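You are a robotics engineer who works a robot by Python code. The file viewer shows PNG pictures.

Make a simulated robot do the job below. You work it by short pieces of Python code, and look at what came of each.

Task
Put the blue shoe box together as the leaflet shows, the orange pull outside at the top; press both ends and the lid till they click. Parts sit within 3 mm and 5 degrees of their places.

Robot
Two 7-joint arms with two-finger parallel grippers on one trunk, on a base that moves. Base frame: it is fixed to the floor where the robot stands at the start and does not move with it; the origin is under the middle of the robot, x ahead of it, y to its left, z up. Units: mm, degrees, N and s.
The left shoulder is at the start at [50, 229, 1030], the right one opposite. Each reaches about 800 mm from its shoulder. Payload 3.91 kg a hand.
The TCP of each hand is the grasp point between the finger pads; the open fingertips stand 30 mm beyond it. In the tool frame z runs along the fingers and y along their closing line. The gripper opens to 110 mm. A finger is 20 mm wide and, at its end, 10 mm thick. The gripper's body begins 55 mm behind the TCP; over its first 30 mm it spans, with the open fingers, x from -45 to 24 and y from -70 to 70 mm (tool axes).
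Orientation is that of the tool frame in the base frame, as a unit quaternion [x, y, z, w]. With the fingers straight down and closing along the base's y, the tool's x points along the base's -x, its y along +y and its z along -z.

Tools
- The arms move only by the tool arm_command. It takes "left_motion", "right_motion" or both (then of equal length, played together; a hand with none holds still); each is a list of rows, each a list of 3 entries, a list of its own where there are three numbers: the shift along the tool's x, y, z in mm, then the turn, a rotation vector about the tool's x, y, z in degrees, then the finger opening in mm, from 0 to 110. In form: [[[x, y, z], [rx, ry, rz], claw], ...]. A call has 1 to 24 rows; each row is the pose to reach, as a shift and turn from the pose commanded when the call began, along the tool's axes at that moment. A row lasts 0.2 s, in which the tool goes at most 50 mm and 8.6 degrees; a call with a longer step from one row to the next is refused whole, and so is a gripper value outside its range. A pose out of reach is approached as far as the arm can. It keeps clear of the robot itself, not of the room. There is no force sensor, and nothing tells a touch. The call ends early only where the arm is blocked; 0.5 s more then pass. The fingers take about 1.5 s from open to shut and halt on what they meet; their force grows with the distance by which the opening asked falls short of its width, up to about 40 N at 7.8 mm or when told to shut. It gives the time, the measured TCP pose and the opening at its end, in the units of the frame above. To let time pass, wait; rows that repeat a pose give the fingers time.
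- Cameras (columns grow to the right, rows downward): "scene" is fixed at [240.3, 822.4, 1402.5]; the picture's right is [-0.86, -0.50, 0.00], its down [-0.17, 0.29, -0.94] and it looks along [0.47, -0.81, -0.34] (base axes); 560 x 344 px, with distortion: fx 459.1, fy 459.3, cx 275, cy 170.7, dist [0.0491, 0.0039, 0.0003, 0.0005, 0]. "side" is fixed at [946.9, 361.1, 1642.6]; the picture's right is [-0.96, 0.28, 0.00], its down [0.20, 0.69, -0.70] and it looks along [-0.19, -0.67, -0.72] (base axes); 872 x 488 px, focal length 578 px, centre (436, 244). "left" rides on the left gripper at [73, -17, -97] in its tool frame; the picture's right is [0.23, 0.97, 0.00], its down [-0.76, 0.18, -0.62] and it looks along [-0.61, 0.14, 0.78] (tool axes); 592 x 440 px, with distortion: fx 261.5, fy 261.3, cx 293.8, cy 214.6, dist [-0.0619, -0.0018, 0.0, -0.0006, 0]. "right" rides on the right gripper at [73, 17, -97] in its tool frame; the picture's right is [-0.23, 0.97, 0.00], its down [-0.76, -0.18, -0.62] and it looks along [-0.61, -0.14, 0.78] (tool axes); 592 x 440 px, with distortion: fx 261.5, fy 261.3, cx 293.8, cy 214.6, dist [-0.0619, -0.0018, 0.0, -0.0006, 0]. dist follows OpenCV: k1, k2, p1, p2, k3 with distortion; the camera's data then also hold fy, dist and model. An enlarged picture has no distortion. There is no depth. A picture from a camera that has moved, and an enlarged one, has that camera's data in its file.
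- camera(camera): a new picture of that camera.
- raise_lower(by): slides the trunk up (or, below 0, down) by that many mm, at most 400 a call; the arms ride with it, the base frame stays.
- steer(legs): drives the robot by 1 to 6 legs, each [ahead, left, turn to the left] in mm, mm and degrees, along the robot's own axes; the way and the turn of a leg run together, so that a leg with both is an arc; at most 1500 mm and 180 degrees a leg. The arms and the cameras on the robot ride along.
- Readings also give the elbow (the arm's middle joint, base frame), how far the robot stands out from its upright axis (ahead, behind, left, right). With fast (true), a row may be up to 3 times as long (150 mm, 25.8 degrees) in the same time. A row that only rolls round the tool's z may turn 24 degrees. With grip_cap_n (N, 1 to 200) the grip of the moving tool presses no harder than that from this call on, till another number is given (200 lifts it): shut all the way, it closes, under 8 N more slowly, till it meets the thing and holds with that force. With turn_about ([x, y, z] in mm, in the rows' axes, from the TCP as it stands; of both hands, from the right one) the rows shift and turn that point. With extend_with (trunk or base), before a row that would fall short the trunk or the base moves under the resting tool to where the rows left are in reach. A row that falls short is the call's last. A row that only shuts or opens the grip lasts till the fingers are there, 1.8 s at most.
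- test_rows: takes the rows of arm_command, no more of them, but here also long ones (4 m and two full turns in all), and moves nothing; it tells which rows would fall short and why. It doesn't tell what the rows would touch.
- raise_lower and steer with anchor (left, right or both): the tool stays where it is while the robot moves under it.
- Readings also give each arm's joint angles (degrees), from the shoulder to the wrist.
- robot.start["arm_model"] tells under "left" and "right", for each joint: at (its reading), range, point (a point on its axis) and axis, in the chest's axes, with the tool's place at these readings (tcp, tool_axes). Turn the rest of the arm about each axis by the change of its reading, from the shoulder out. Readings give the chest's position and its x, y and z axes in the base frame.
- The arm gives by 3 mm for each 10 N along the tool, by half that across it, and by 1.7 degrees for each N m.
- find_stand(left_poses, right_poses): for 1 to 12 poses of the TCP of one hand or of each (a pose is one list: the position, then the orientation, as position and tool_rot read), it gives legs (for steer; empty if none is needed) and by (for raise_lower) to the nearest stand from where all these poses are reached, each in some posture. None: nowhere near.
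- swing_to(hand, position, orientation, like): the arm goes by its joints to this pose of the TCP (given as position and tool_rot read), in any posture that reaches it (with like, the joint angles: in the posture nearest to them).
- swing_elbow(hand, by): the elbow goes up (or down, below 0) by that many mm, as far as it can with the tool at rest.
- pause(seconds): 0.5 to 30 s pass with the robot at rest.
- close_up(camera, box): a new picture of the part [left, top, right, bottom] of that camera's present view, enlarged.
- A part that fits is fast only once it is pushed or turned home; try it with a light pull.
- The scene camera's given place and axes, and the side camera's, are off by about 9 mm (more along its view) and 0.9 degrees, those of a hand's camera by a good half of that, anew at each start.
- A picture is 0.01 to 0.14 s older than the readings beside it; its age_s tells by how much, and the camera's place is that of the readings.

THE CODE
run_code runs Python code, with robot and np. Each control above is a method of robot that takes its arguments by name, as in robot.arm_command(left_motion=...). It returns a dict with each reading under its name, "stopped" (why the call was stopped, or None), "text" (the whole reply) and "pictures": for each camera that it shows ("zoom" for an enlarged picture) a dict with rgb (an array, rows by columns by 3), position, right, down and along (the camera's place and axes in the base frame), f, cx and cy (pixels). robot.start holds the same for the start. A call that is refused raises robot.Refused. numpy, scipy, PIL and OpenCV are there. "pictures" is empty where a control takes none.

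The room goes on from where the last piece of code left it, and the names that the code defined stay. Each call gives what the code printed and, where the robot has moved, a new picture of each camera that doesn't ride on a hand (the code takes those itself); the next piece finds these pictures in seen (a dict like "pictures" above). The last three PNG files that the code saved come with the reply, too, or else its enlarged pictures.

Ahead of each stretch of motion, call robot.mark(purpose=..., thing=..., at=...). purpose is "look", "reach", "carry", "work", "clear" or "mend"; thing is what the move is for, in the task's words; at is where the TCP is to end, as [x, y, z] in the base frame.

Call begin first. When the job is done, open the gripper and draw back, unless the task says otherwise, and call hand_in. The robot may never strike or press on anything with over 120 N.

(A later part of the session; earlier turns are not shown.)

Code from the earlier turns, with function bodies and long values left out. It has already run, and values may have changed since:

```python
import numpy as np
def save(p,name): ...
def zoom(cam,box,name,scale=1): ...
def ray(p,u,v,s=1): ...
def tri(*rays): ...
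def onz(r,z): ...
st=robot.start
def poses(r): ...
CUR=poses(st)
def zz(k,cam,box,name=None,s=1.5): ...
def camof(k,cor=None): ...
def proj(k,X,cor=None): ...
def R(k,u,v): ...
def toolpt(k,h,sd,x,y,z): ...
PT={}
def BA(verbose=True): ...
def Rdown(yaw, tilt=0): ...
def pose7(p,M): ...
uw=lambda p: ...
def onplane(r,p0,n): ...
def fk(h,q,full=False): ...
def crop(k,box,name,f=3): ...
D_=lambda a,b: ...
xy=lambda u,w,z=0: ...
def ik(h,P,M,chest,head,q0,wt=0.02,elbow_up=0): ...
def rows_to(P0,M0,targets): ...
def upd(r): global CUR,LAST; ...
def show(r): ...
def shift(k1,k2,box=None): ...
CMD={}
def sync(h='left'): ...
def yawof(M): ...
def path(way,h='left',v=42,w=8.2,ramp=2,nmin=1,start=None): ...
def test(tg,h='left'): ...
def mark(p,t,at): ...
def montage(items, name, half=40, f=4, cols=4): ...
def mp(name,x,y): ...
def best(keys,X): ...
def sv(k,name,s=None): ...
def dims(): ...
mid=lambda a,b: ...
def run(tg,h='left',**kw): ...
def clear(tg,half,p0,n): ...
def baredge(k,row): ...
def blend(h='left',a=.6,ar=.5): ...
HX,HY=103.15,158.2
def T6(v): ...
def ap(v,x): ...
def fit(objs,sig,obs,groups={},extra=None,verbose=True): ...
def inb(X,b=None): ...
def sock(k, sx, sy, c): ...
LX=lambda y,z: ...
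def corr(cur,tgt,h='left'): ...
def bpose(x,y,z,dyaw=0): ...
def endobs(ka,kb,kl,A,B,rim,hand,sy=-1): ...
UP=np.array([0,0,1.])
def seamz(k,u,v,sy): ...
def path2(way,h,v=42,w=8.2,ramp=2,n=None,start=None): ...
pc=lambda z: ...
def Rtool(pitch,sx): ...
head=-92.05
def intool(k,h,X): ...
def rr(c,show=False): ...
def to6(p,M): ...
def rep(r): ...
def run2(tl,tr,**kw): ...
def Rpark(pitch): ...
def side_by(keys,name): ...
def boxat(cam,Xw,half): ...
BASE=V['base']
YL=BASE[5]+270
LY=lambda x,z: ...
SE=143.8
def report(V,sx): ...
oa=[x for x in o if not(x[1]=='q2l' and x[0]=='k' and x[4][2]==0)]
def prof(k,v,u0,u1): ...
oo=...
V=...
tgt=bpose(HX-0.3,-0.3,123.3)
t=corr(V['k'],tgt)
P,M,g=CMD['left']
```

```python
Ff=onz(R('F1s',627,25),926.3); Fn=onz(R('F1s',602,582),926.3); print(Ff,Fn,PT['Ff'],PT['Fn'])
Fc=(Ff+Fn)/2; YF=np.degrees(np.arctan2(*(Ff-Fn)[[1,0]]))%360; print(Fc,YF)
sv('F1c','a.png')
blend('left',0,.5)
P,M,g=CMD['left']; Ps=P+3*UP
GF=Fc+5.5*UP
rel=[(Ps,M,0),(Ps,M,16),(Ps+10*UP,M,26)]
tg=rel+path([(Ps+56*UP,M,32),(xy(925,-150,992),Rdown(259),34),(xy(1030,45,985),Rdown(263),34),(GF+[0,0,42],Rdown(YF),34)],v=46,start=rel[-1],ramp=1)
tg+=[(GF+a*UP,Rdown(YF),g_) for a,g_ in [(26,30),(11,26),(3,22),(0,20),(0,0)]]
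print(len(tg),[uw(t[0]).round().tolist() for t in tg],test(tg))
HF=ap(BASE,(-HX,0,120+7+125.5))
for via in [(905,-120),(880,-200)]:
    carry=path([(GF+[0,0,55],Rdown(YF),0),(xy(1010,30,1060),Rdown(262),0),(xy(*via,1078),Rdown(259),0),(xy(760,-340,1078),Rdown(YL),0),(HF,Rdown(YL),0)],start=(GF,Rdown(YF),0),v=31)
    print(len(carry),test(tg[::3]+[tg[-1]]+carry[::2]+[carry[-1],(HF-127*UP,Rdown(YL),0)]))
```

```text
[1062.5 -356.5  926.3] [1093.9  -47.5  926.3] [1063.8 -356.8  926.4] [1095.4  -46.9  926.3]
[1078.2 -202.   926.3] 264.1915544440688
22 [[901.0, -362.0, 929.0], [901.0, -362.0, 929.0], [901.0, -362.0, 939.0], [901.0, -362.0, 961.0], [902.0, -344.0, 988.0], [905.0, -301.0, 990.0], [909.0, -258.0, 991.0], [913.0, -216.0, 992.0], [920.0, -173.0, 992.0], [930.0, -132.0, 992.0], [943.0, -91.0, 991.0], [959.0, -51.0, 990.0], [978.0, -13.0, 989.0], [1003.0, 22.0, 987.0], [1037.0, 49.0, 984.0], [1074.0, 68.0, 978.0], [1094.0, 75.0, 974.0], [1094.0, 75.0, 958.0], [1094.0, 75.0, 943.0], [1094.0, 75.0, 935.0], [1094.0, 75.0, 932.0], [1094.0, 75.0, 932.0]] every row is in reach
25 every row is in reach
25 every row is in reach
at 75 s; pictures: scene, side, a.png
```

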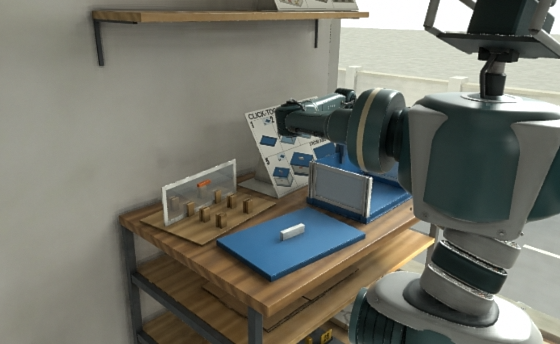

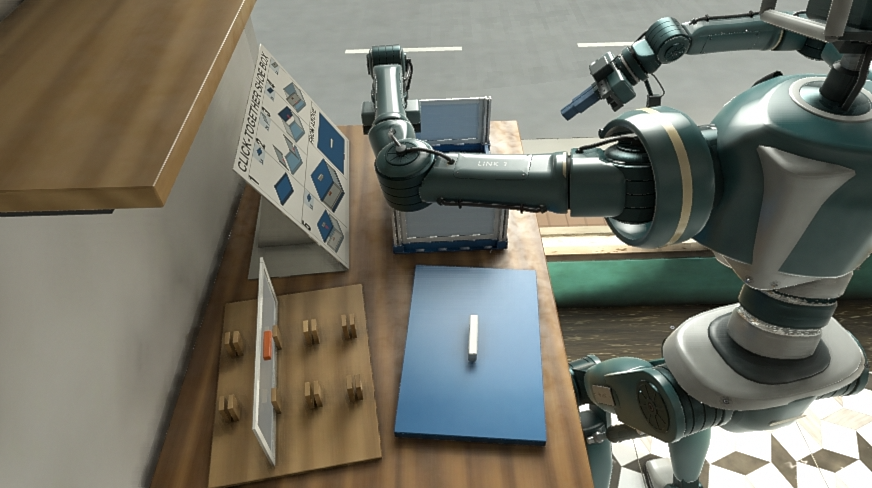

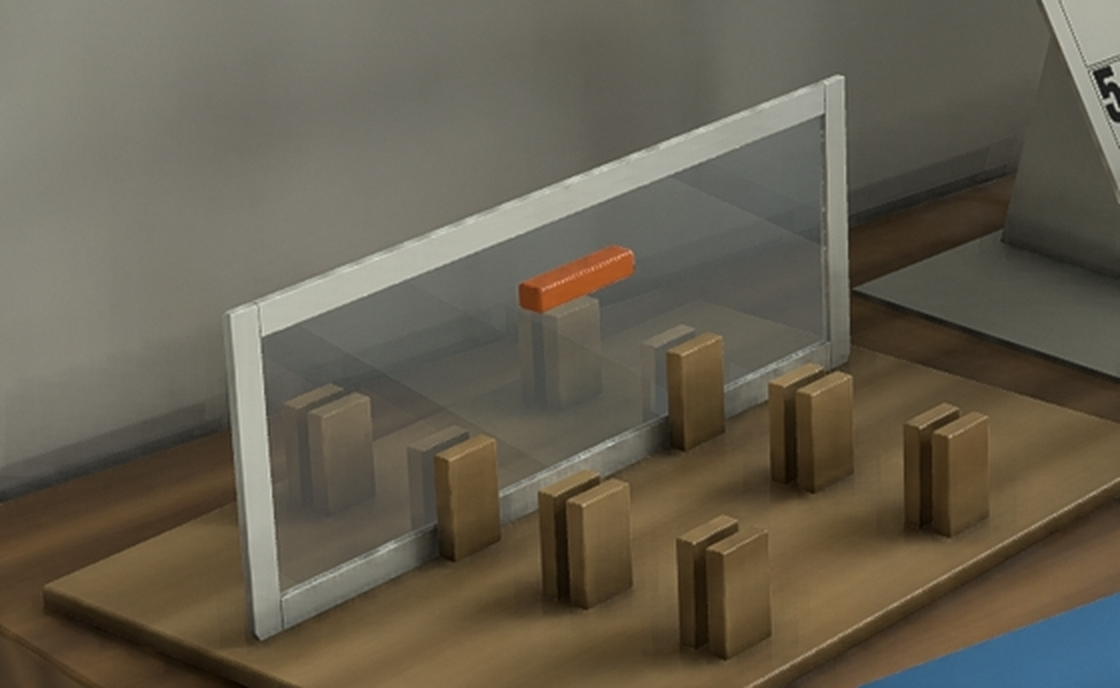

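```python
x,e=tri(R('F1c',520,286),R('F1s',632,347)); print('pull top',x,e); x2,e=tri(R('F1c',540,290),R('F1s',654,344)); print(x2,e)
assert max(x[2],x2[2])<GF[2]-30-2
mark('clear','blue back panel',Ps+56*UP)
run(tg[:4])
mark('reach','front panel with the orange pull',GF)
run(tg[4:])
zz('F2c','scene',[155,140,248,232],'a.png',2); zz('F2l','left',[190,100,410,280],'b.png',2); zz('F2s','side',[380,85,520,255],'c.png',1.5);
```

```text
pull top [1080.2 -179.7  894.4] [0.8 0.8]
[1070.  -177.9  895.5] [0.5 0.5]
t 76.9 pos [ 782.7 -577.1  961.2] err [ 0.9 -0.5  0.4] roterr [0.08, 0.16, -0.08] gap 28.6 q [73.4, 65.5, -65.0, 76.3, -98.9, 98.1, -2.7] chest z 1145.8
t 81.0 pos [1078.7 -201.3  932.7] err [0.5 0.7 0.9] roterr [0.26, 0.39, -0.03] gap 3.1 q [74.5, 115.8, -91.2, 65.0, -77.3, 79.6, -55.8] chest z 1144.1
at 81 s; pictures: scene, side, a.png, b.png, c.png
```

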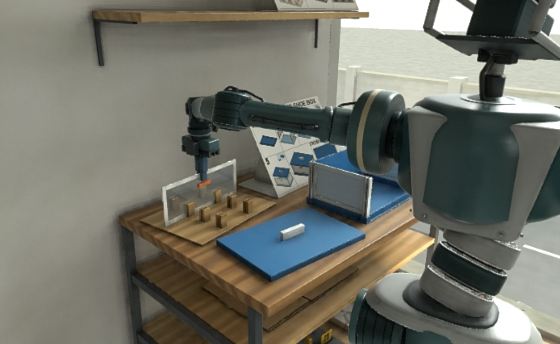

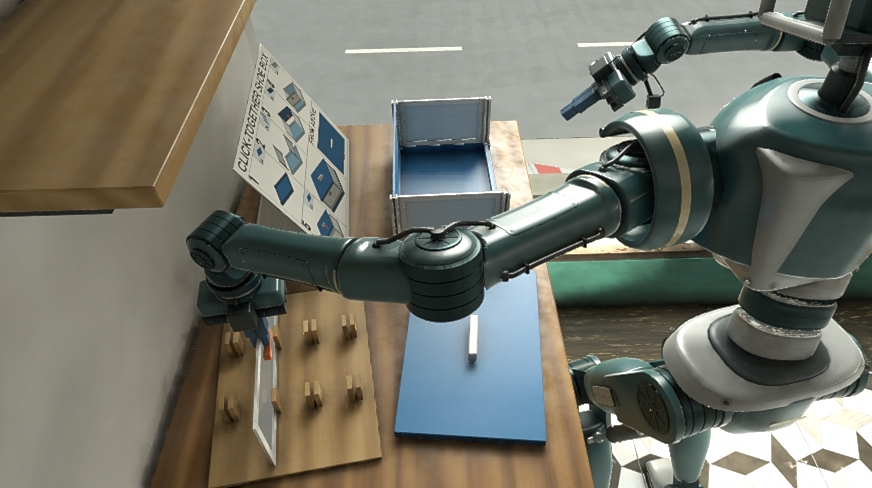

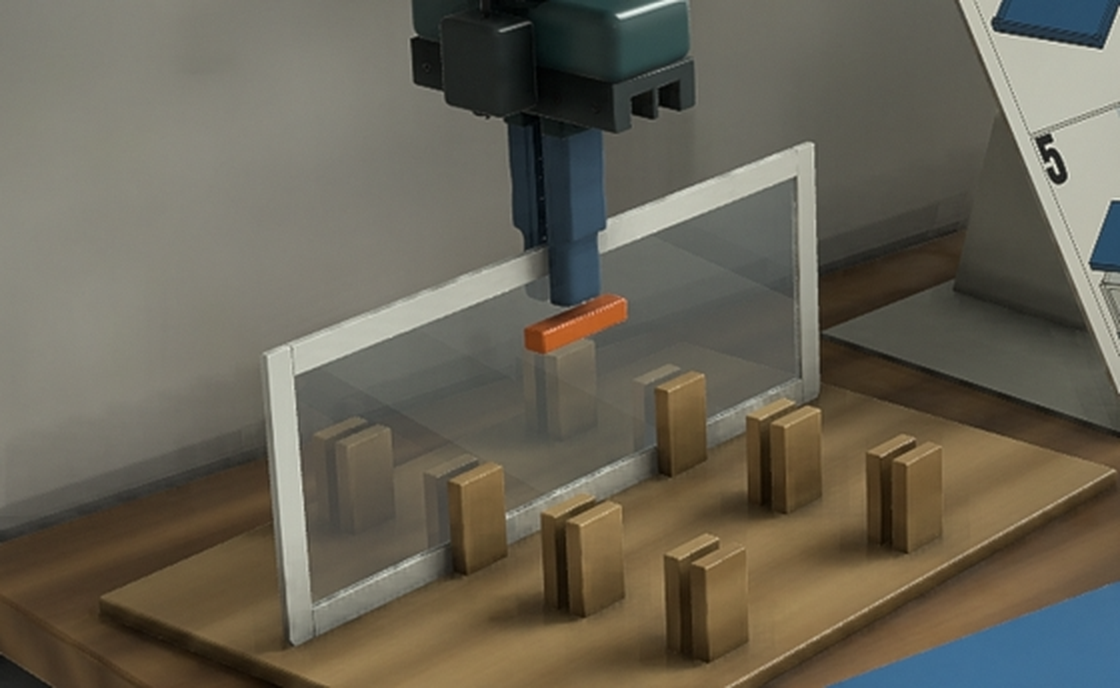

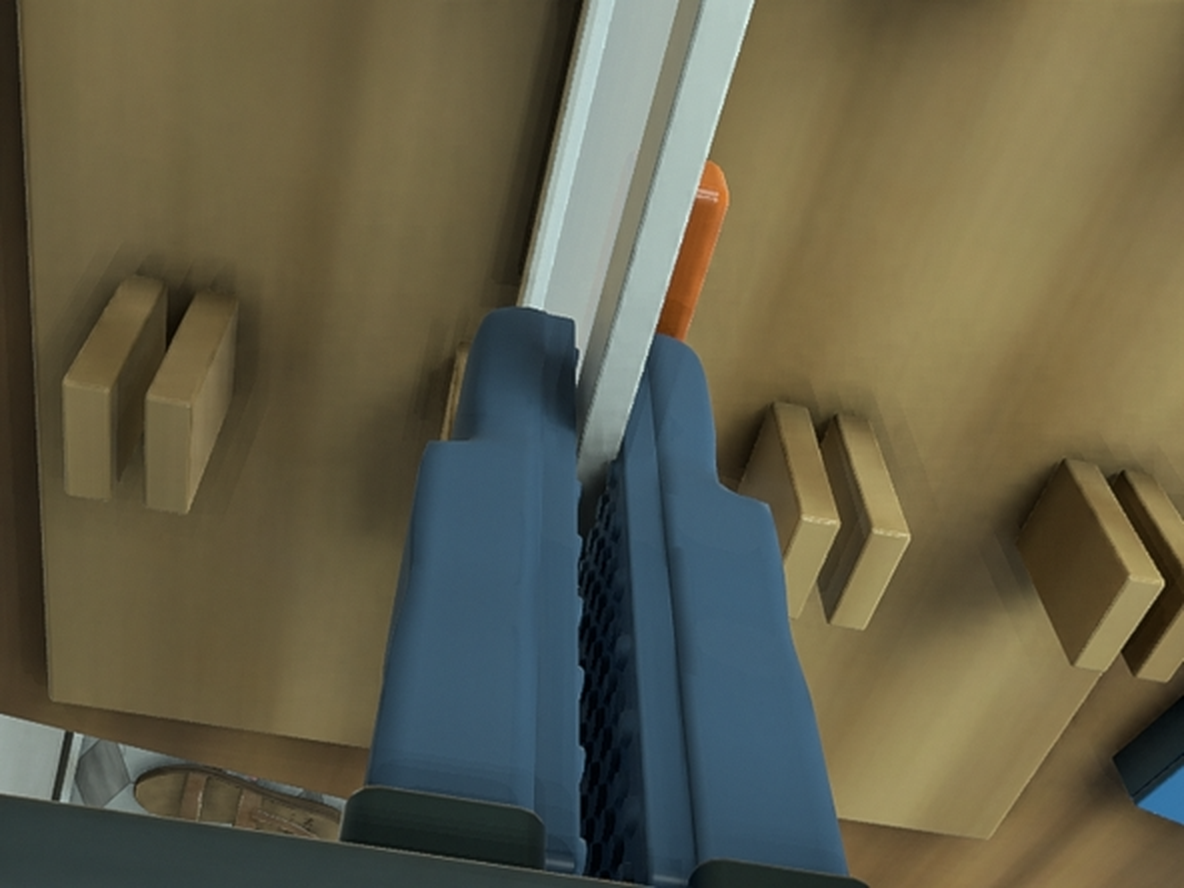

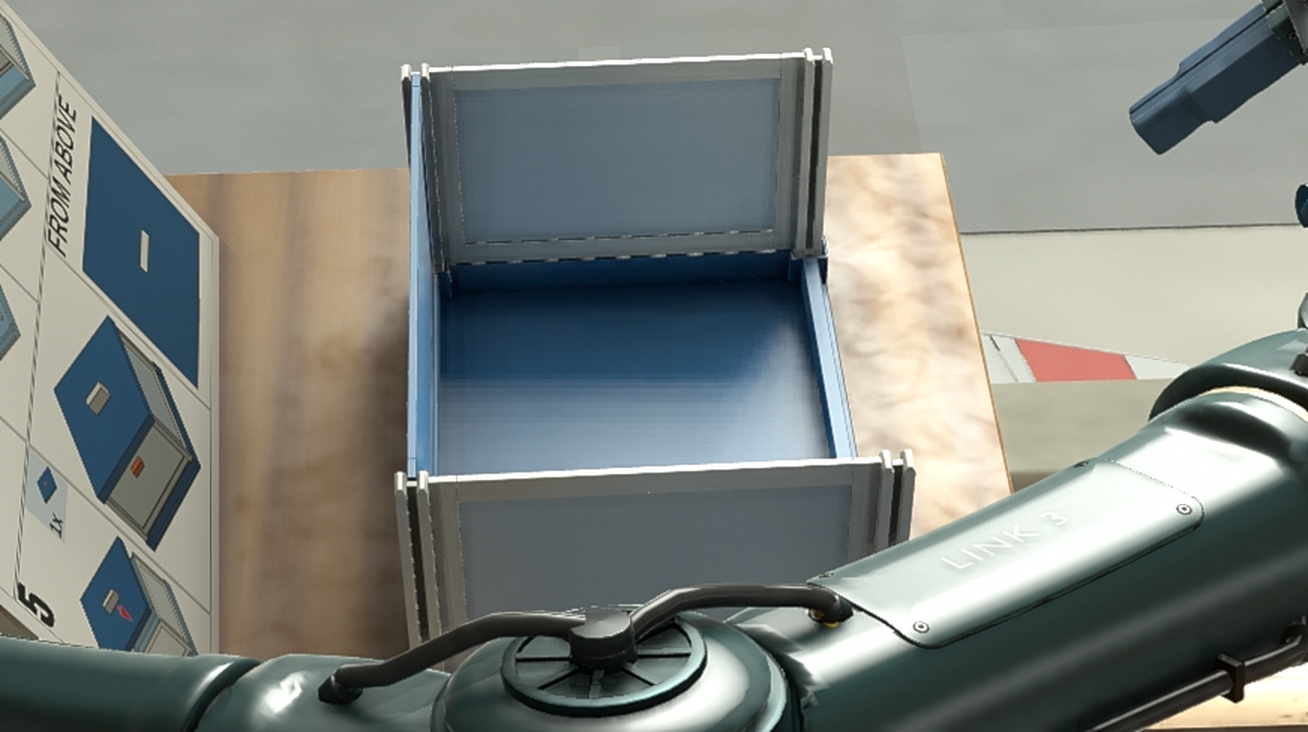

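```python
ob=[('base','F2s',456,91,(84,-HY+2,108)),('base','F2s',779,78,(-84,-HY+2,108)),('base','F2s',459,503,(84,HY+2,108)),('base','F2s',852,486,(-84,HY+2,108)),('base','F2s',465,245,(84,-HY+2,12)),('base','F2s',774,230,(-84,-HY+2,12))]
V=fit({'base':BASE},{'base':[2,2,.01,.001,.001,.5]},ob); print(BASE); BASE=V['base']; BX=T6(BASE)[1][:,0]; BY=T6(BASE)[1][:,1]; YL=BASE[5]+270
blend('left',.6,.5); Pg,Mg_,_=CMD['left']
HF=ap(BASE,(-HX,1.2,120+7+126))
carry=path([(Pg+[0,0,55],Mg_,0),(xy(1010,30,1062),Rdown(262),0),(xy(890,-160,1080),Rdown(259),0),(xy(760,-335,1080),Rdown(YL-.1),0),(HF+12*BX+3*BY+3*UP,Rdown(YL-.15),0),(HF,Rdown(YL-.15),0)],v=31)
print(len(carry),[uw(t[0]).round().tolist() for t in carry]); t=test(carry); print(t)
if t.startswith('every'):
    mark('carry','front panel with the orange pull',HF-127*UP)
    run(carry[:3])
    zz('F3l','left',[190,100,410,280],None,2); print(shift('F2l','F3l',(300,60,370,200)))
    if CUR['left'][2]>2: run(carry[3:])
    zz('uB','right',boxat('right',ap(BASE,(-HX,-HY+5,124)),30),None,1); zz('uD','right',boxat('right',ap(BASE,(-HX,HY-5,124)),30),None,1)
    side_by(['uB','uD'],'a.png')
    zz('uS','side',[440,50,560,220],'b.png',1.5); zz('ul','left',[170,0,430,200],'c.png',2)
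```

```text
base [681.17, -556.68, 820.79, 0.0, 0.0, -13.27] +- [0.14, 0.19, 0.01, 0.0, 0.0, 0.05]
groups [] big [('base', 'F2s', 456, 91, [-0.93, 0.04]), ('base', 'F2s', 779, 78, [0.82, -0.07]), ('base', 'F2s', 774, 230, [0.15, 0.91])]
[ 680.8 -556.4  820.8    0.    -0.   -13.2]
25 [[1095.0, 75.0, 943.0], [1095.0, 75.0, 963.0], [1094.0, 75.0, 993.0], [1079.0, 68.0, 1019.0], [1058.0, 57.0, 1038.0], [1034.0, 45.0, 1052.0], [1009.0, 30.0, 1062.0], [988.0, 9.0, 1067.0], [970.0, -15.0, 1071.0], [954.0, -42.0, 1074.0], [940.0, -69.0, 1076.0], [926.0, -96.0, 1078.0], [912.0, -123.0, 1079.0], [897.0, -149.0, 1080.0], [880.0, -175.0, 1080.0], [864.0, -201.0, 1080.0], [848.0, -227.0, 1080.0], [832.0, -253.0, 1080.0], [814.0, -278.0, 1080.0], [795.0, -302.0, 1080.0], [774.0, -324.0, 1080.0], [750.0, -343.0, 1080.0], [724.0, -359.0, 1078.0], [705.0, -366.0, 1076.0], [696.0, -369.0, 1074.0]]
every row is in reach
t 82.1 pos [1077.1 -201.1  995.3] err [-0.7  0.6  1.9] roterr [0.13, 0.2, 0.0] gap 2.8 q [71.1, 117.5, -78.5, 65.1, -79.9, 89.2, -55.4] chest z 1143.6
((-0.5231575449352022, -0.12092686894193605), 0.44233755859327906)
t 87.0 pos [ 581.3 -531.4 1075. ] err [0.2 0.4 1.2] roterr [0.09, 0.07, -0.23] gap 2.8 q [97.1, 55.2, -77.3, 100.9, -82.1, 107.3, 35.8] chest z 1145.0
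at 87 s; pictures: scene, side, a.png, b.png, c.png
```

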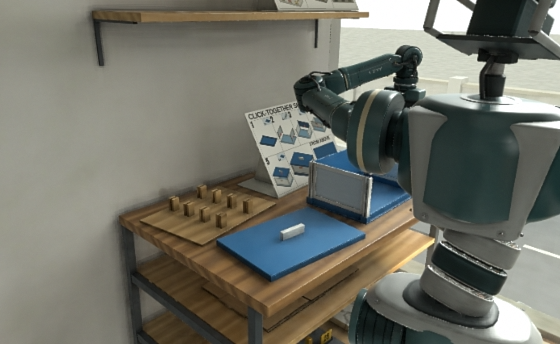

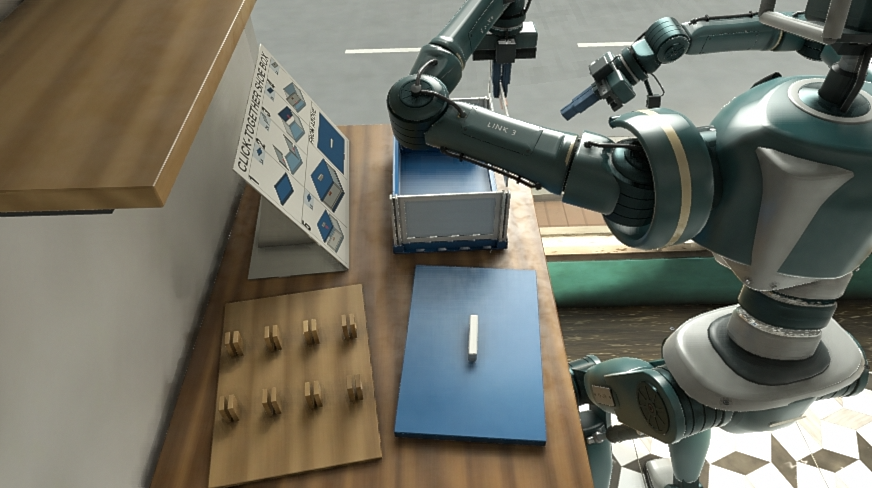

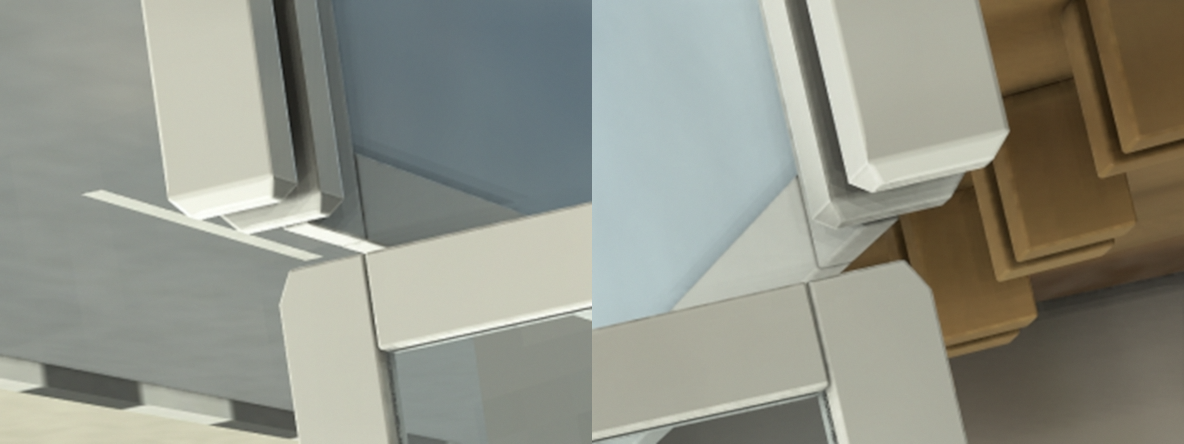

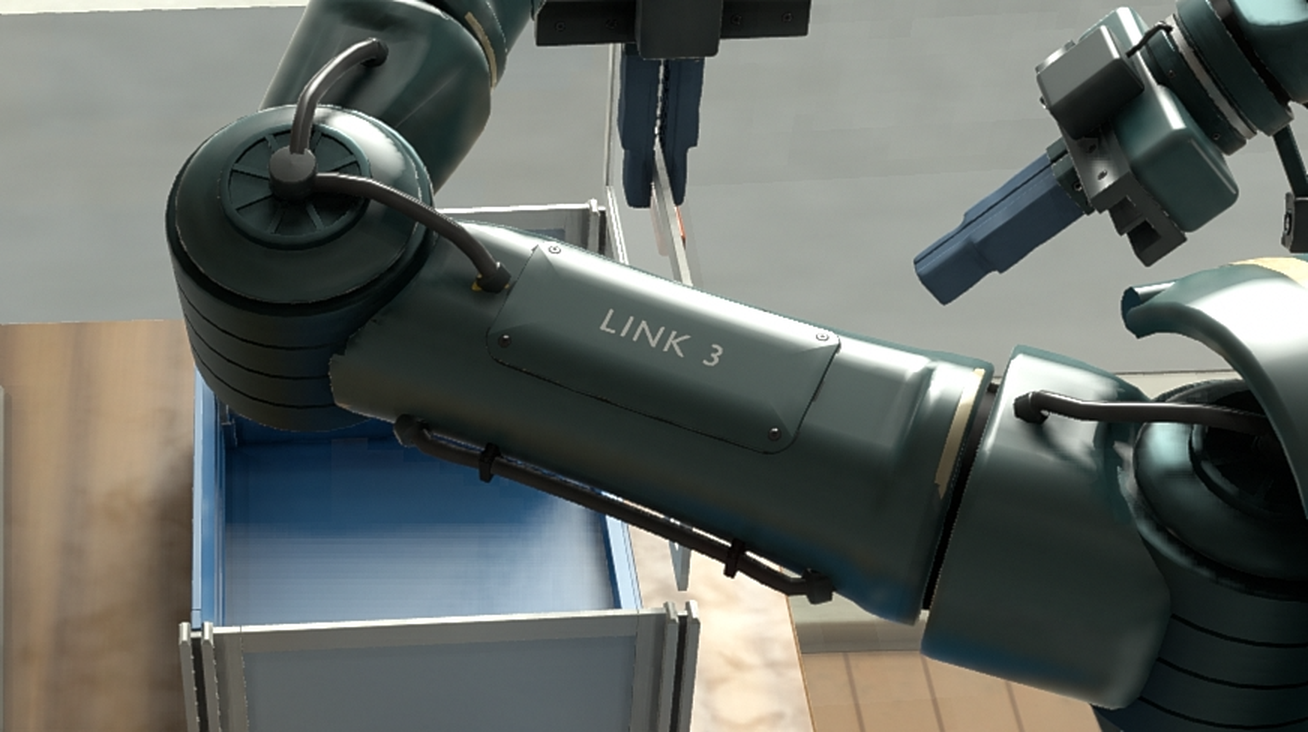

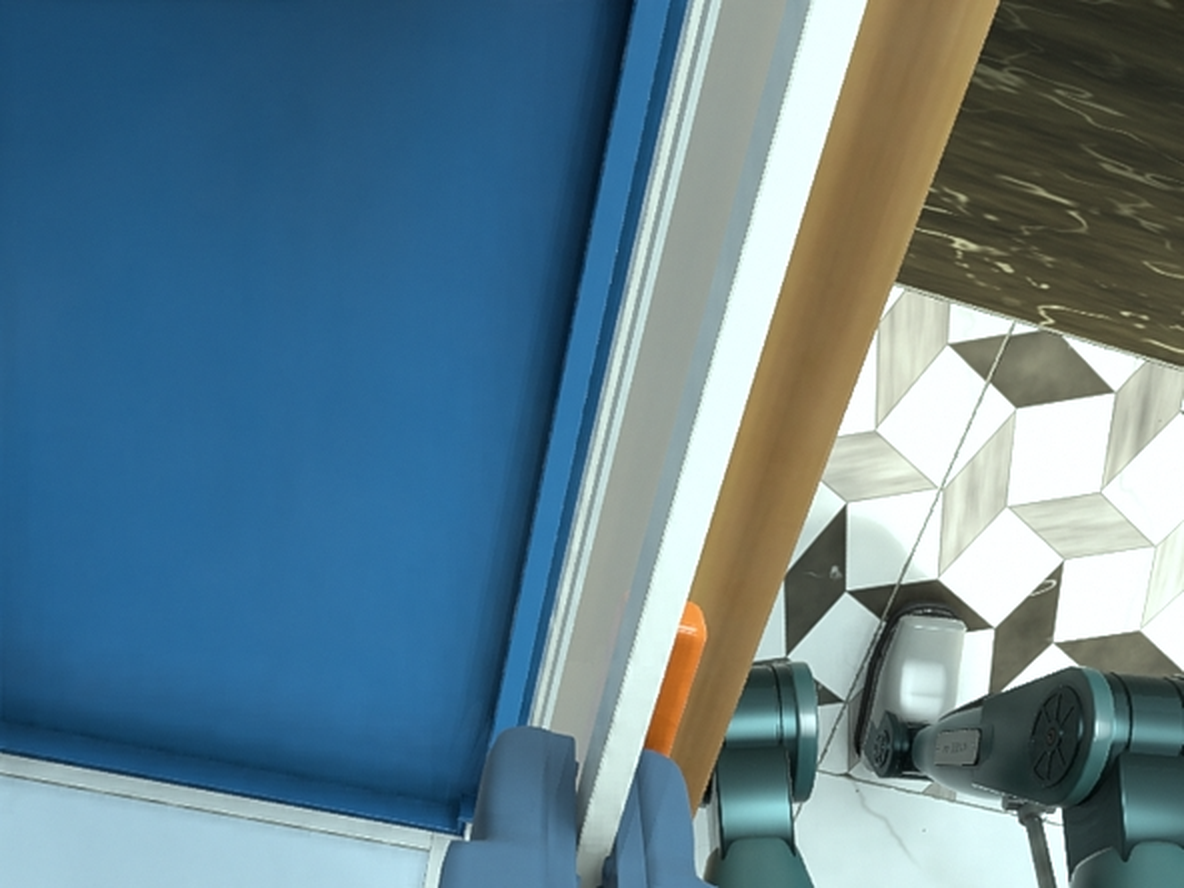

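```python
zz('usB','side',boxat('side',ap(BASE,(-HX+5,-HY,124)),26),'a.png',1.5)
zz('usD','side',boxat('side',ap(BASE,(-HX+5,HY,124)),26),'b.png',1.5)
for v in (6,360,716): print(prof('ul',v,470,730))
```

```text
(6.5, [(np.float64(632.0), 88), (np.float64(635.5), 100), (np.float64(668.5), -71), (np.float64(686.0), 152), (np.float64(692.5), 125), (np.float64(702.4), -144), (np.float64(709.1), 156), (np.float64(719.9), -148)])
(360.5, [(np.float64(555.6), -20), (np.float64(565.4), 99), (np.float64(593.7), -125), (np.float64(607.1), 194), (np.float64(612.8), 149), (np.float64(621.3), -148), (np.float64(626.9), 149), (np.float64(635.8), -138), (np.float64(711.6), 167)])
(716.5, [(np.float64(479.8), -23), (np.float64(485.2), -27), (np.float64(489.4), -26), (np.float64(494.3), 106), (np.float64(518.2), -86), (np.float64(528.1), 129), (np.float64(533.8), 174), (np.float64(539.4), -107), (np.float64(544.3), 105), (np.float64(551.2), -126), (np.float64(596.1), -38), (np.float64(613.5), 143), (np.float64(651.0), -290), (np.float64(669.8), 24), (np.float64(676.9), 20), (np.float64(681.4), -63)])
at 87 s; pictures: a.png, b.png
```

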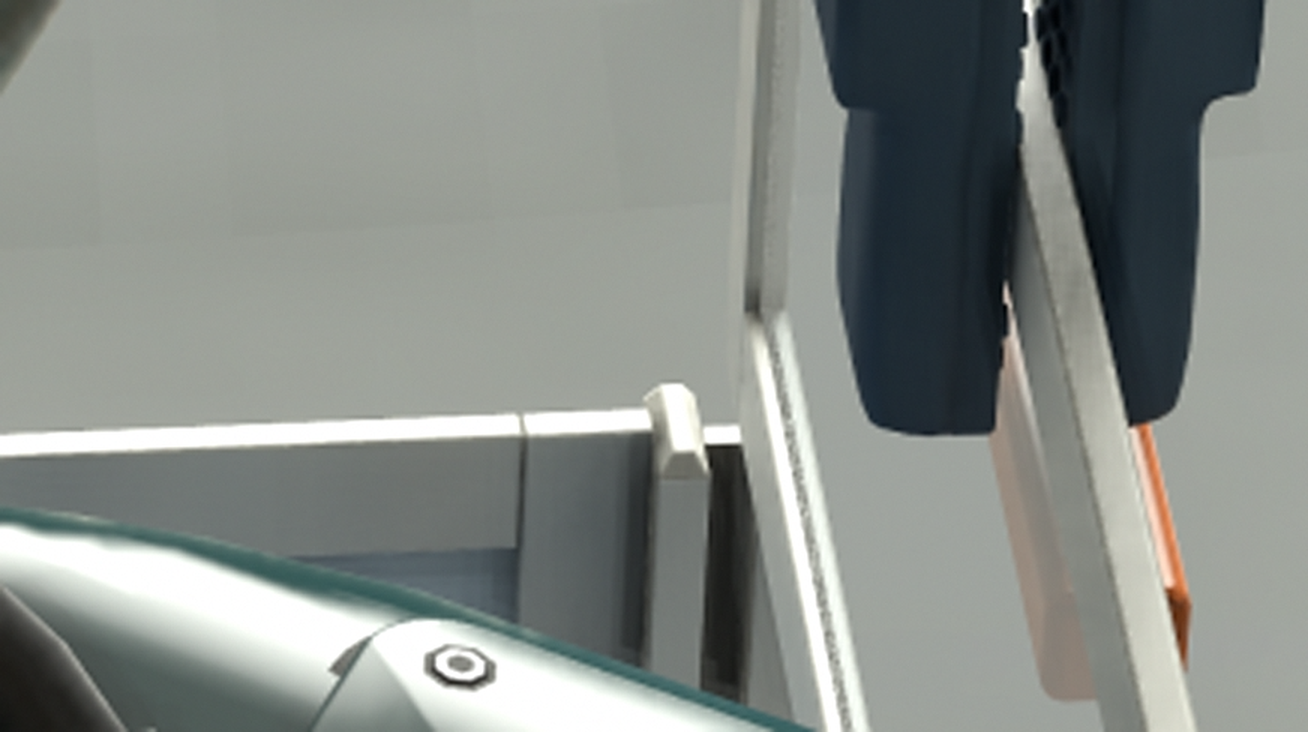

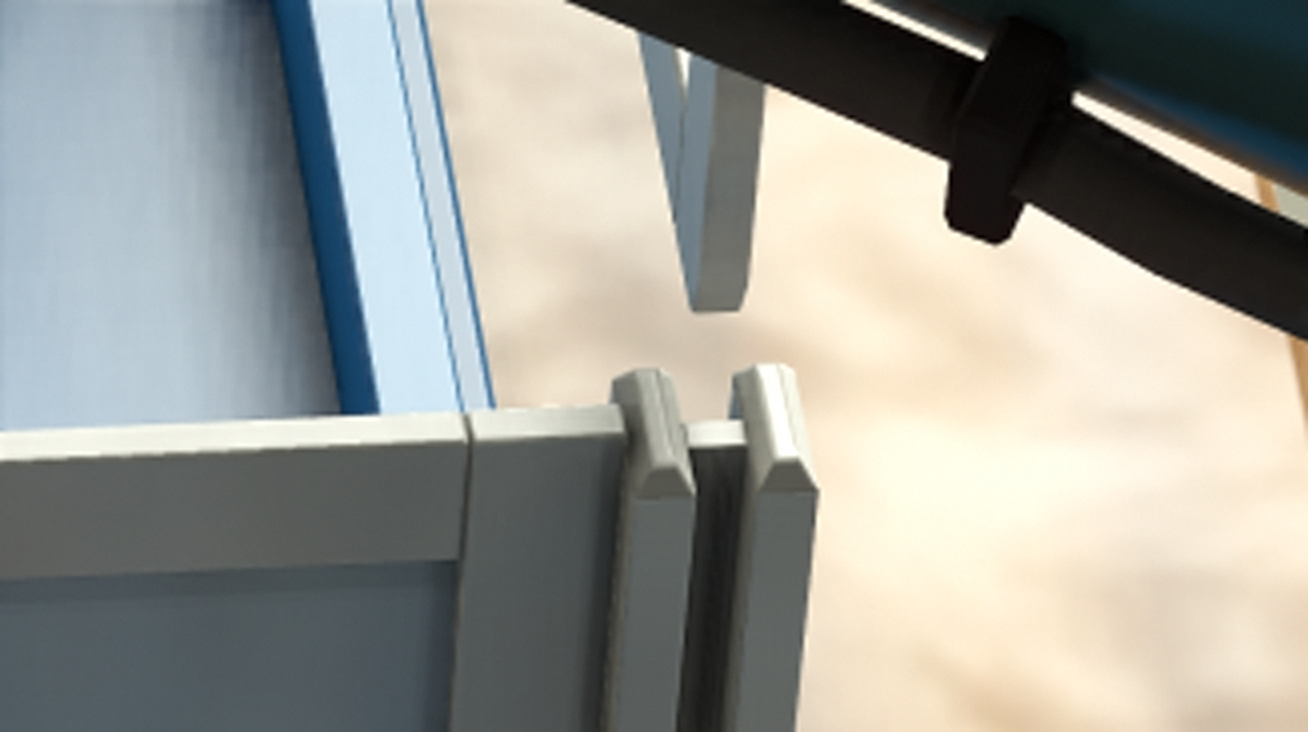

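```python
o=[('k','uB',364,254,(-2,-SE,0)),('k','uB',384,351,(-2,-SE,12)),('base','uB',168,198,(-HX-7,-HY-7,117)),('base','uB',272,178,(-HX-7,-HY+7,117)),('base','uB',355,153,(-84,-HY+2,108)),
('k','uD',215,283,(-2,SE,0)),('k','uD',236,387,(-2,SE,12)),('base','uD',273,163,(-HX-7,HY-7,117)),('base','uD',416,128,(-HX-7,HY+7,117)),('base','uD',205,176,(-84,HY-2,108)),
('k','usD',691,312,(2,154.5,0)),('k','usD',743,310,(-2,154.5,0)),('base','usD',636,499,(-HX+7,HY+7,117)),('base','usD',818,490,(-HX-7,HY+7,117)),('base','usD',457,560,(-84,HY+2,108)),
('k','usB',745,470,*LY(2,0)),('k','usB',792,700,*LY(2,0)),('base','usB',661,479,(-HX+7,-HY+7,117)),('base','usB',519,546,(-84,-HY+2,108)),
('k','ul',806,3,*LY(2,120)),('k','ul',613.5,716,*LY(2,120)),('k','ul',867,3,*LY(-2,120)),('k','ul',651,716,*LY(-2,120))]
for v,ri,ro,b0 in [(6.5,632.5,668.5,686),(360.5,564,593.7,607.1),(716.5,494,518.2,528.1)]:
    o+=[('base','ul',ri,v,*LY(-HX+4,0)),('base','ul',ro,v,*LY(-HX-4,0)),('k','ul',b0,v,*LY(2,0))]
V=fit({'base':BASE,'k':bpose(-HX,0,127)},{'base':[.5,.5,.01,.001,.001,.08],'k':[5,5,2,1,.4,2]},o,{'uB':0,'uD':0,'ul':1,'usD':2,'usB':2}); report(V,-1)
```

```text
base [681.13, -557.05, 820.79, 0.0, 0.0, -13.31] +- [0.39, 0.47, 0.01, 0.0, 0.0, 0.06]
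k [580.52, -532.31, 948.27, -0.12, 0.22, -13.49] +- [0.4, 0.49, 0.17, 0.06, 0.13, 0.08]
groups [0.07, 0.03, 0.02, -0.04, 0.19, -1.08, -0.0, 0.04, 0.06, 0.19, -0.05, -0.17, 0.01, -0.01, -0.0, -0.03, 0.81, -0.2] big [('base', 'uB', 272, 178, [0.01, -0.5])]
[0.  0.9 7.2]
[-0.9  0.9  7.8]
top [0.  1.2 7.5]
at 87 s; pictures: none, as the robot has not moved
```

```python
cur=V['k']; tgt=cur.copy(); tgt[:3]+=0.3*BX-0.7*BY; tgt[5]+=0.1
P,M,g=corr(cur,tgt)
run([(P-a*UP,M,0) for a in (2,5,9,13,17,20)])
zz('u2B','right',boxat('right',ap(BASE,(-HX,-HY+5,118)),30),None,1); zz('u2D','right',boxat('right',ap(BASE,(-HX,HY-5,118)),30),None,1)
side_by(['u2B','u2D'],'a.png')
zz('u2sD','side',boxat('side',ap(BASE,(-HX+5,HY,124)),26),'b.png',1);
```

```text
t 88.7 pos [ 581.9 -532.8 1053.5] err [ 0.7 -0.2 -0.3] roterr [0.25, 0.05, -0.08] gap 2.8 q [94.8, 55.8, -78.1, 101.7, -83.8, 104.9, 35.7] chest z 1145.0
at 89 s; pictures: scene, side, a.png, b.png
```

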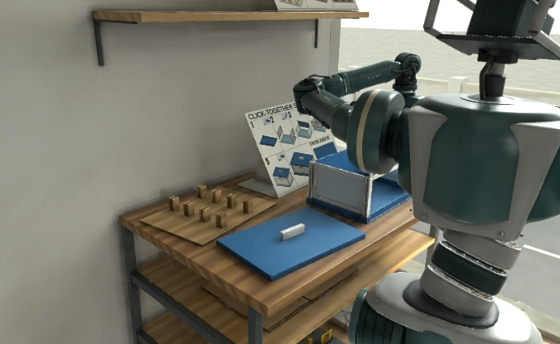

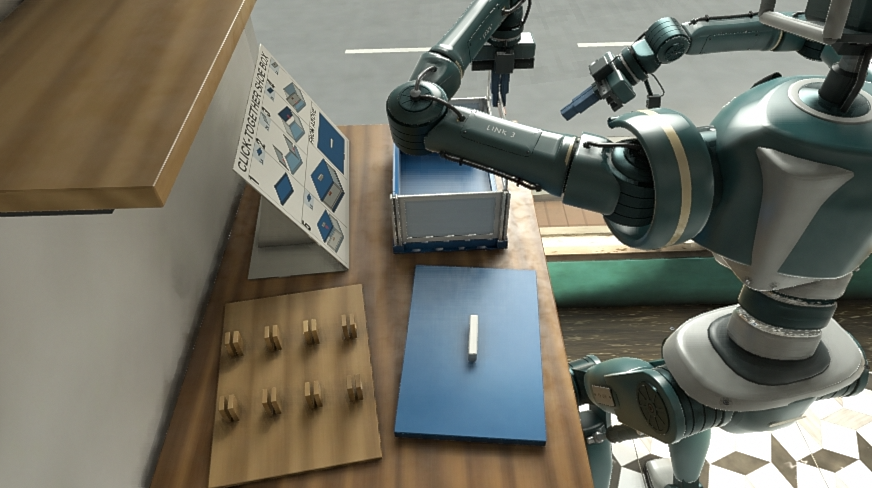

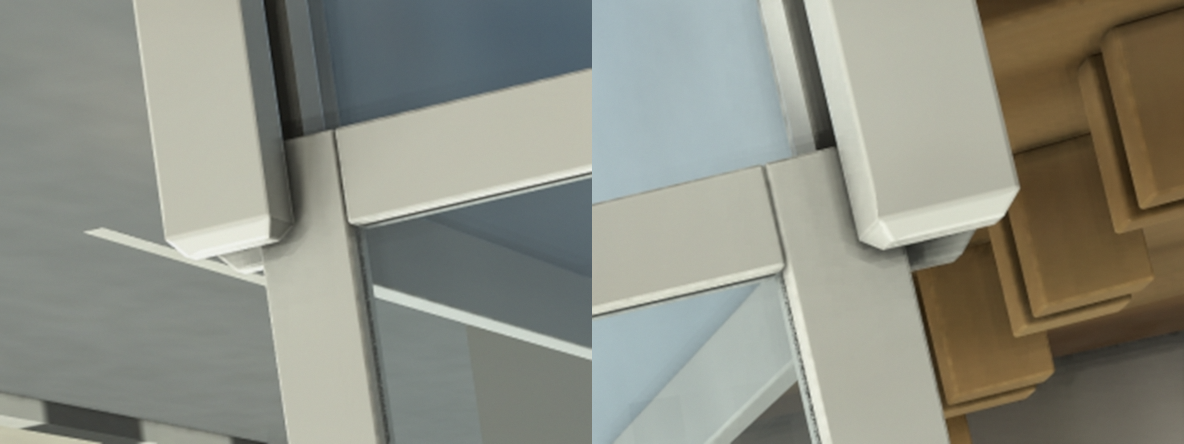

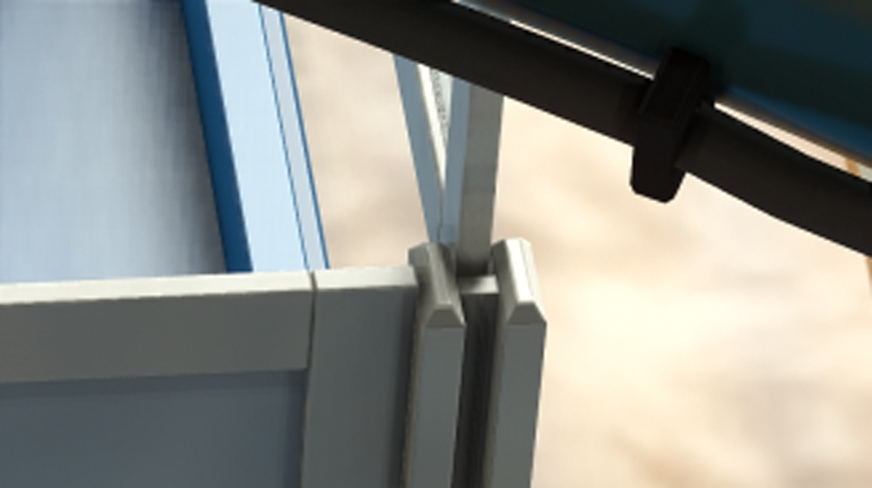

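```python
P,M,g=CMD['left']
run([(P-a*UP,M,0) for a in (8,22,40,58,76,92,102,108,110.3)])
zz('u3B','right',boxat('right',ap(BASE,(-HX,-HY+5,118)),30),None,1); zz('u3D','right',boxat('right',ap(BASE,(-HX,HY-5,118)),30),None,1)
side_by(['u3B','u3D'],'a.png')
zz('u3','right',[130,0,480,230],'b.png',2)
zz('L1s','side',[385,255,560,455],'c.png',1.5); print(shift('sl','L1s',(230,380,350,480)),shift('sl','L1s',(380,100,500,300)))
```

```text
t 90.7 pos [ 582.3 -535.6  947. ] err [ 1.1 -3.   3.5] roterr [0.07, -0.09, 0.08] gap 2.8 q [83.2, 57.6, -83.4, 104.5, -93.3, 91.9, 35.3] chest z 1147.8
((-0.15496019786647253, -0.02716181530119144), 0.9105336443583171) ((0.040568596875829144, 0.01148440212942603), 0.9502574245134989)
at 91 s; pictures: scene, side, a.png, b.png, c.png
```

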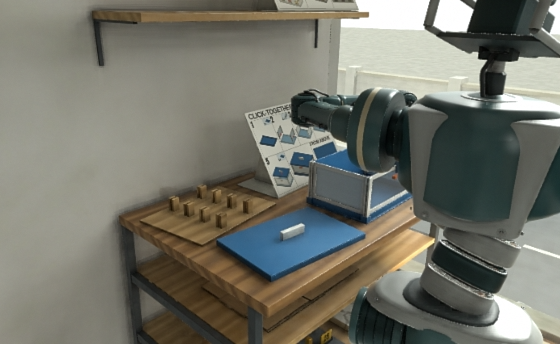

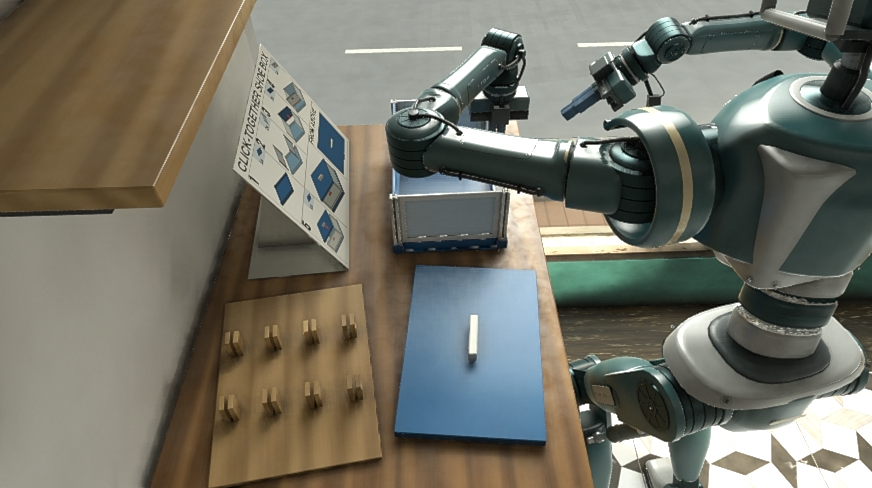

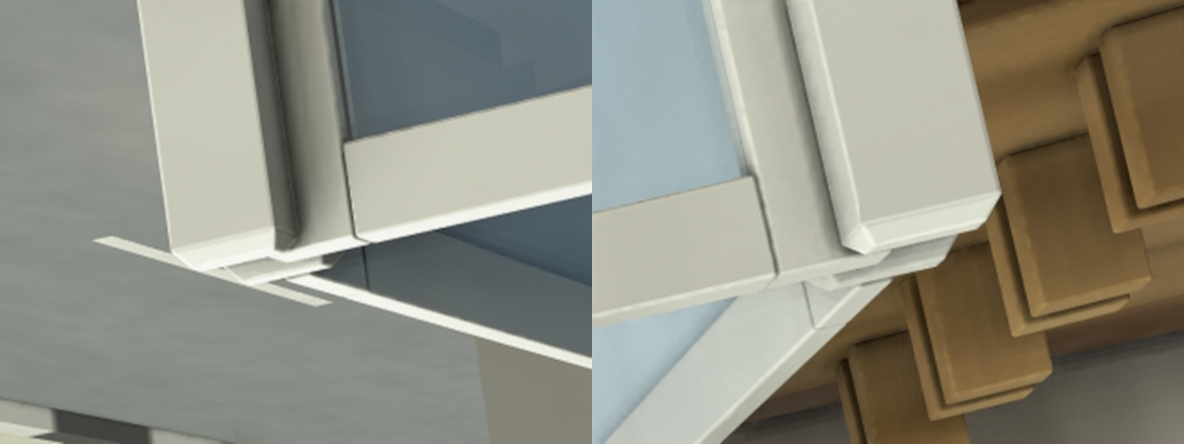

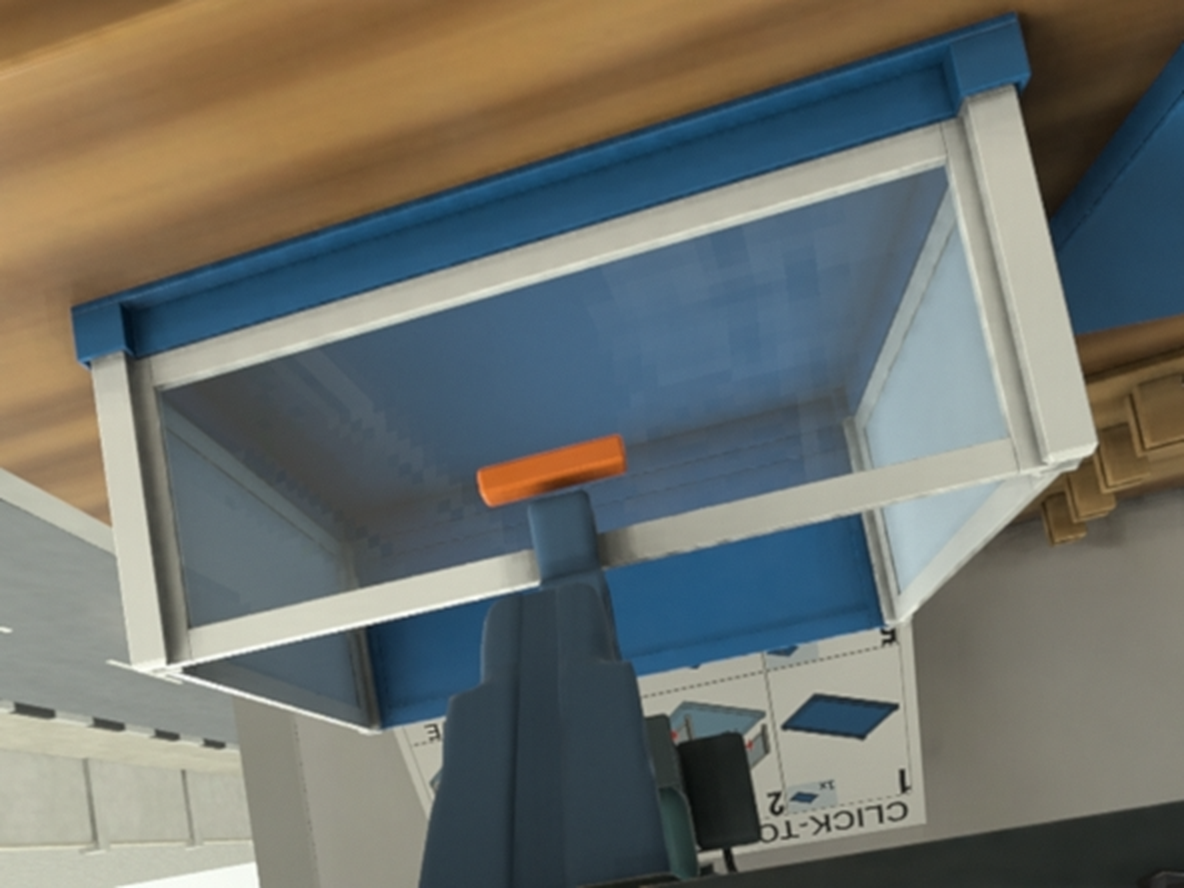

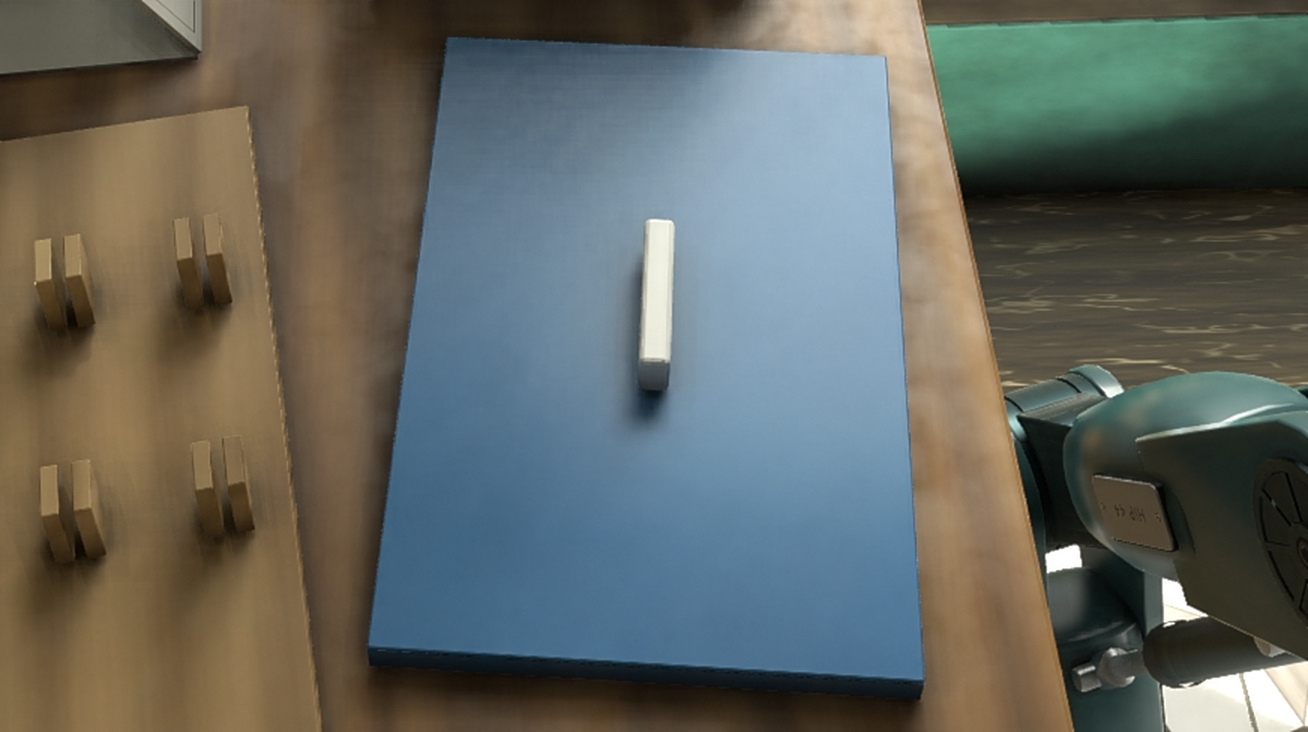

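```python
Lc=np.mean([PT[k] for k in('L1','L2','L3','L4')],0); dl=PT['L1']+PT['L2']-PT['L3']-PT['L4']; YLid=np.degrees(np.arctan2(dl[1],dl[0]))%360; print(Lc,uw(Lc),YLid)
GL=Lc+32.5*UP
for dz in (0,100):
    ch=np.array(LAST['chest position'])+[0,0,dz]; q=np.array(LAST['left_joint angles'])
    for p,y in [(xy(695,-371,950+dz),256),(xy(830,-170,1010),254),(xy(800,0,930),251),(GL,YLid),(GL+60*UP,YLid),(xy(835,10,1005),253),(xy(830,-170,1005),255),(xy(798,-368,995),256.7)]:
        q,e,el=ik('left',p,Rdown(y),ch,head,q); print(dz,q.round(),round(e,1),uw(el).round())
```

```text
[ 749.2 -165.6  815.4] [766.8  27.7 815.4] 249.9851472968869
0 [ 84.  58. -83. 105. -93.  92.  35.] 0.0 [ 847. -112. 1130.]
0 [ 89. 103. -79. 123. -84.  99.   6.] 0.0 [ 851.  126. 1152.]
0 [ 88. 143. -97. 141. -95.  84. -18.] 0.0 [ 709.  285. 1153.]
0 [  87.  147. -120.  143. -115.   70.  -18.] 0.0 [ 687.  295. 1150.]
0 [  67.  147. -100.  144.  -95.   61.  -22.] 13.3 [ 694.  276. 1242.]
0 [ 66. 147. -74. 134. -74.  78. -27.] 0.0 [ 696.  271. 1252.]
0 [ 65. 105. -60. 123. -81.  91.   7.] 0.0 [ 847.  130. 1185.]
0 [ 77.  63. -66.  93. -95. 103.  17.] 0.0 [ 858.  -81. 1120.]
100 [ 84.  58. -83. 105. -93.  92.  35.] 0.0 [ 847. -112. 1230.]
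100 [ 79. 103. -91. 123. -94.  79.   7.] 0.0 [ 851.  125. 1257.]
100 [  72.  130. -114.  135. -111.   55.   -8.] 0.0 [ 766.  239. 1299.]
100 [  83.  127. -142.  130. -132.   47.    1.] 0.0 [ 774.  238. 1253.]
100 [  75.  135. -126.  138. -122.   52.   -7.] 0.0 [ 745.  259. 1289.]
100 [ 76. 140. -98. 134. -94.  70. -21.] 0.0 [ 726.  270. 1300.]
100 [ 80. 103. -92. 123. -95.  79.   8.] 0.0 [ 852.  124. 1256.]
100 [ 82.  65. -91.  93. -94.  82.  17.] 0.0 [ 860.  -77. 1227.]
at 91 s; pictures: none, as the robot has not moved
```

```python
P,M,g=CMD['left']; Ps=P+3.3*UP+[.4,-1,0]
mark('clear','front panel with the orange pull',Ps+100*UP)
run([(Ps,M,0),(Ps,M,24)])
r=upd(robot.raise_lower(by=100,anchor='right')); print(r['stopped'],{k:v for k,v in r.items() if k not in st and k!='pictures'})
CMD['left']=(CUR['left'][0],CMD['left'][1],24); blend('left',0,.5); sync('right'); rep(r); print(r['chest position'])
tg=path([(xy(790,-250,1030),Rdown(255),34),(xy(825,-110,1000),Rdown(253),38),(xy(790,5,935),Rdown(250.5),38),(GL+45*UP,Rdown(YLid),38)],v=44,ramp=1)
tg+=[(GL+a*UP,Rdown(YLid),g_) for a,g_ in [(28,36),(12,34),(3,30),(0,28),(0,0)]]
print(len(tg),[uw(t[0]).round().tolist() for t in tg],test(tg))
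```

```text
t 91.4 pos [ 581.8 -534.4  947. ] err [ 0.2 -0.8  0.2] roterr [0.07, -0.09, 0.08] gap 23.9 q [83.2, 57.5, -83.4, 104.3, -93.3, 91.9, 35.2] chest z 1147.6
None {}
left t 93.4 uw [ 696.2 -371.  1046.1] err [0. 0. 0.] roterr [0.04, -0.04, 0.04] gap 23.9 q [84.6, 57.6, -84.3, 104.4, -92.5, 91.9, 35.3]
right t 93.4 uw [ 547.5 -368.8 1014.1] err [0. 0. 0.] roterr [0.0, 0.0, 0.0] gap 0.0 q [78.7, 17.1, -95.8, 101.6, 67.6, -36.8, 13.8]
[321.7, -73.1, 1243.2]
18 [[711.0, -357.0, 1045.0], [740.0, -327.0, 1042.0], [765.0, -294.0, 1037.0], [786.0, -259.0, 1032.0], [803.0, -222.0, 1025.0], [817.0, -184.0, 1018.0], [827.0, -145.0, 1010.0], [824.0, -105.0, 998.0], [814.0, -68.0, 983.0], [803.0, -33.0, 964.0], [792.0, -1.0, 941.0], [777.0, 21.0, 910.0], [767.0, 28.0, 893.0], [767.0, 28.0, 876.0], [767.0, 28.0, 860.0], [767.0, 28.0, 851.0], [767.0, 28.0, 848.0], [767.0, 28.0, 848.0]] every row is in reach
at 93 s; pictures: scene, side
```

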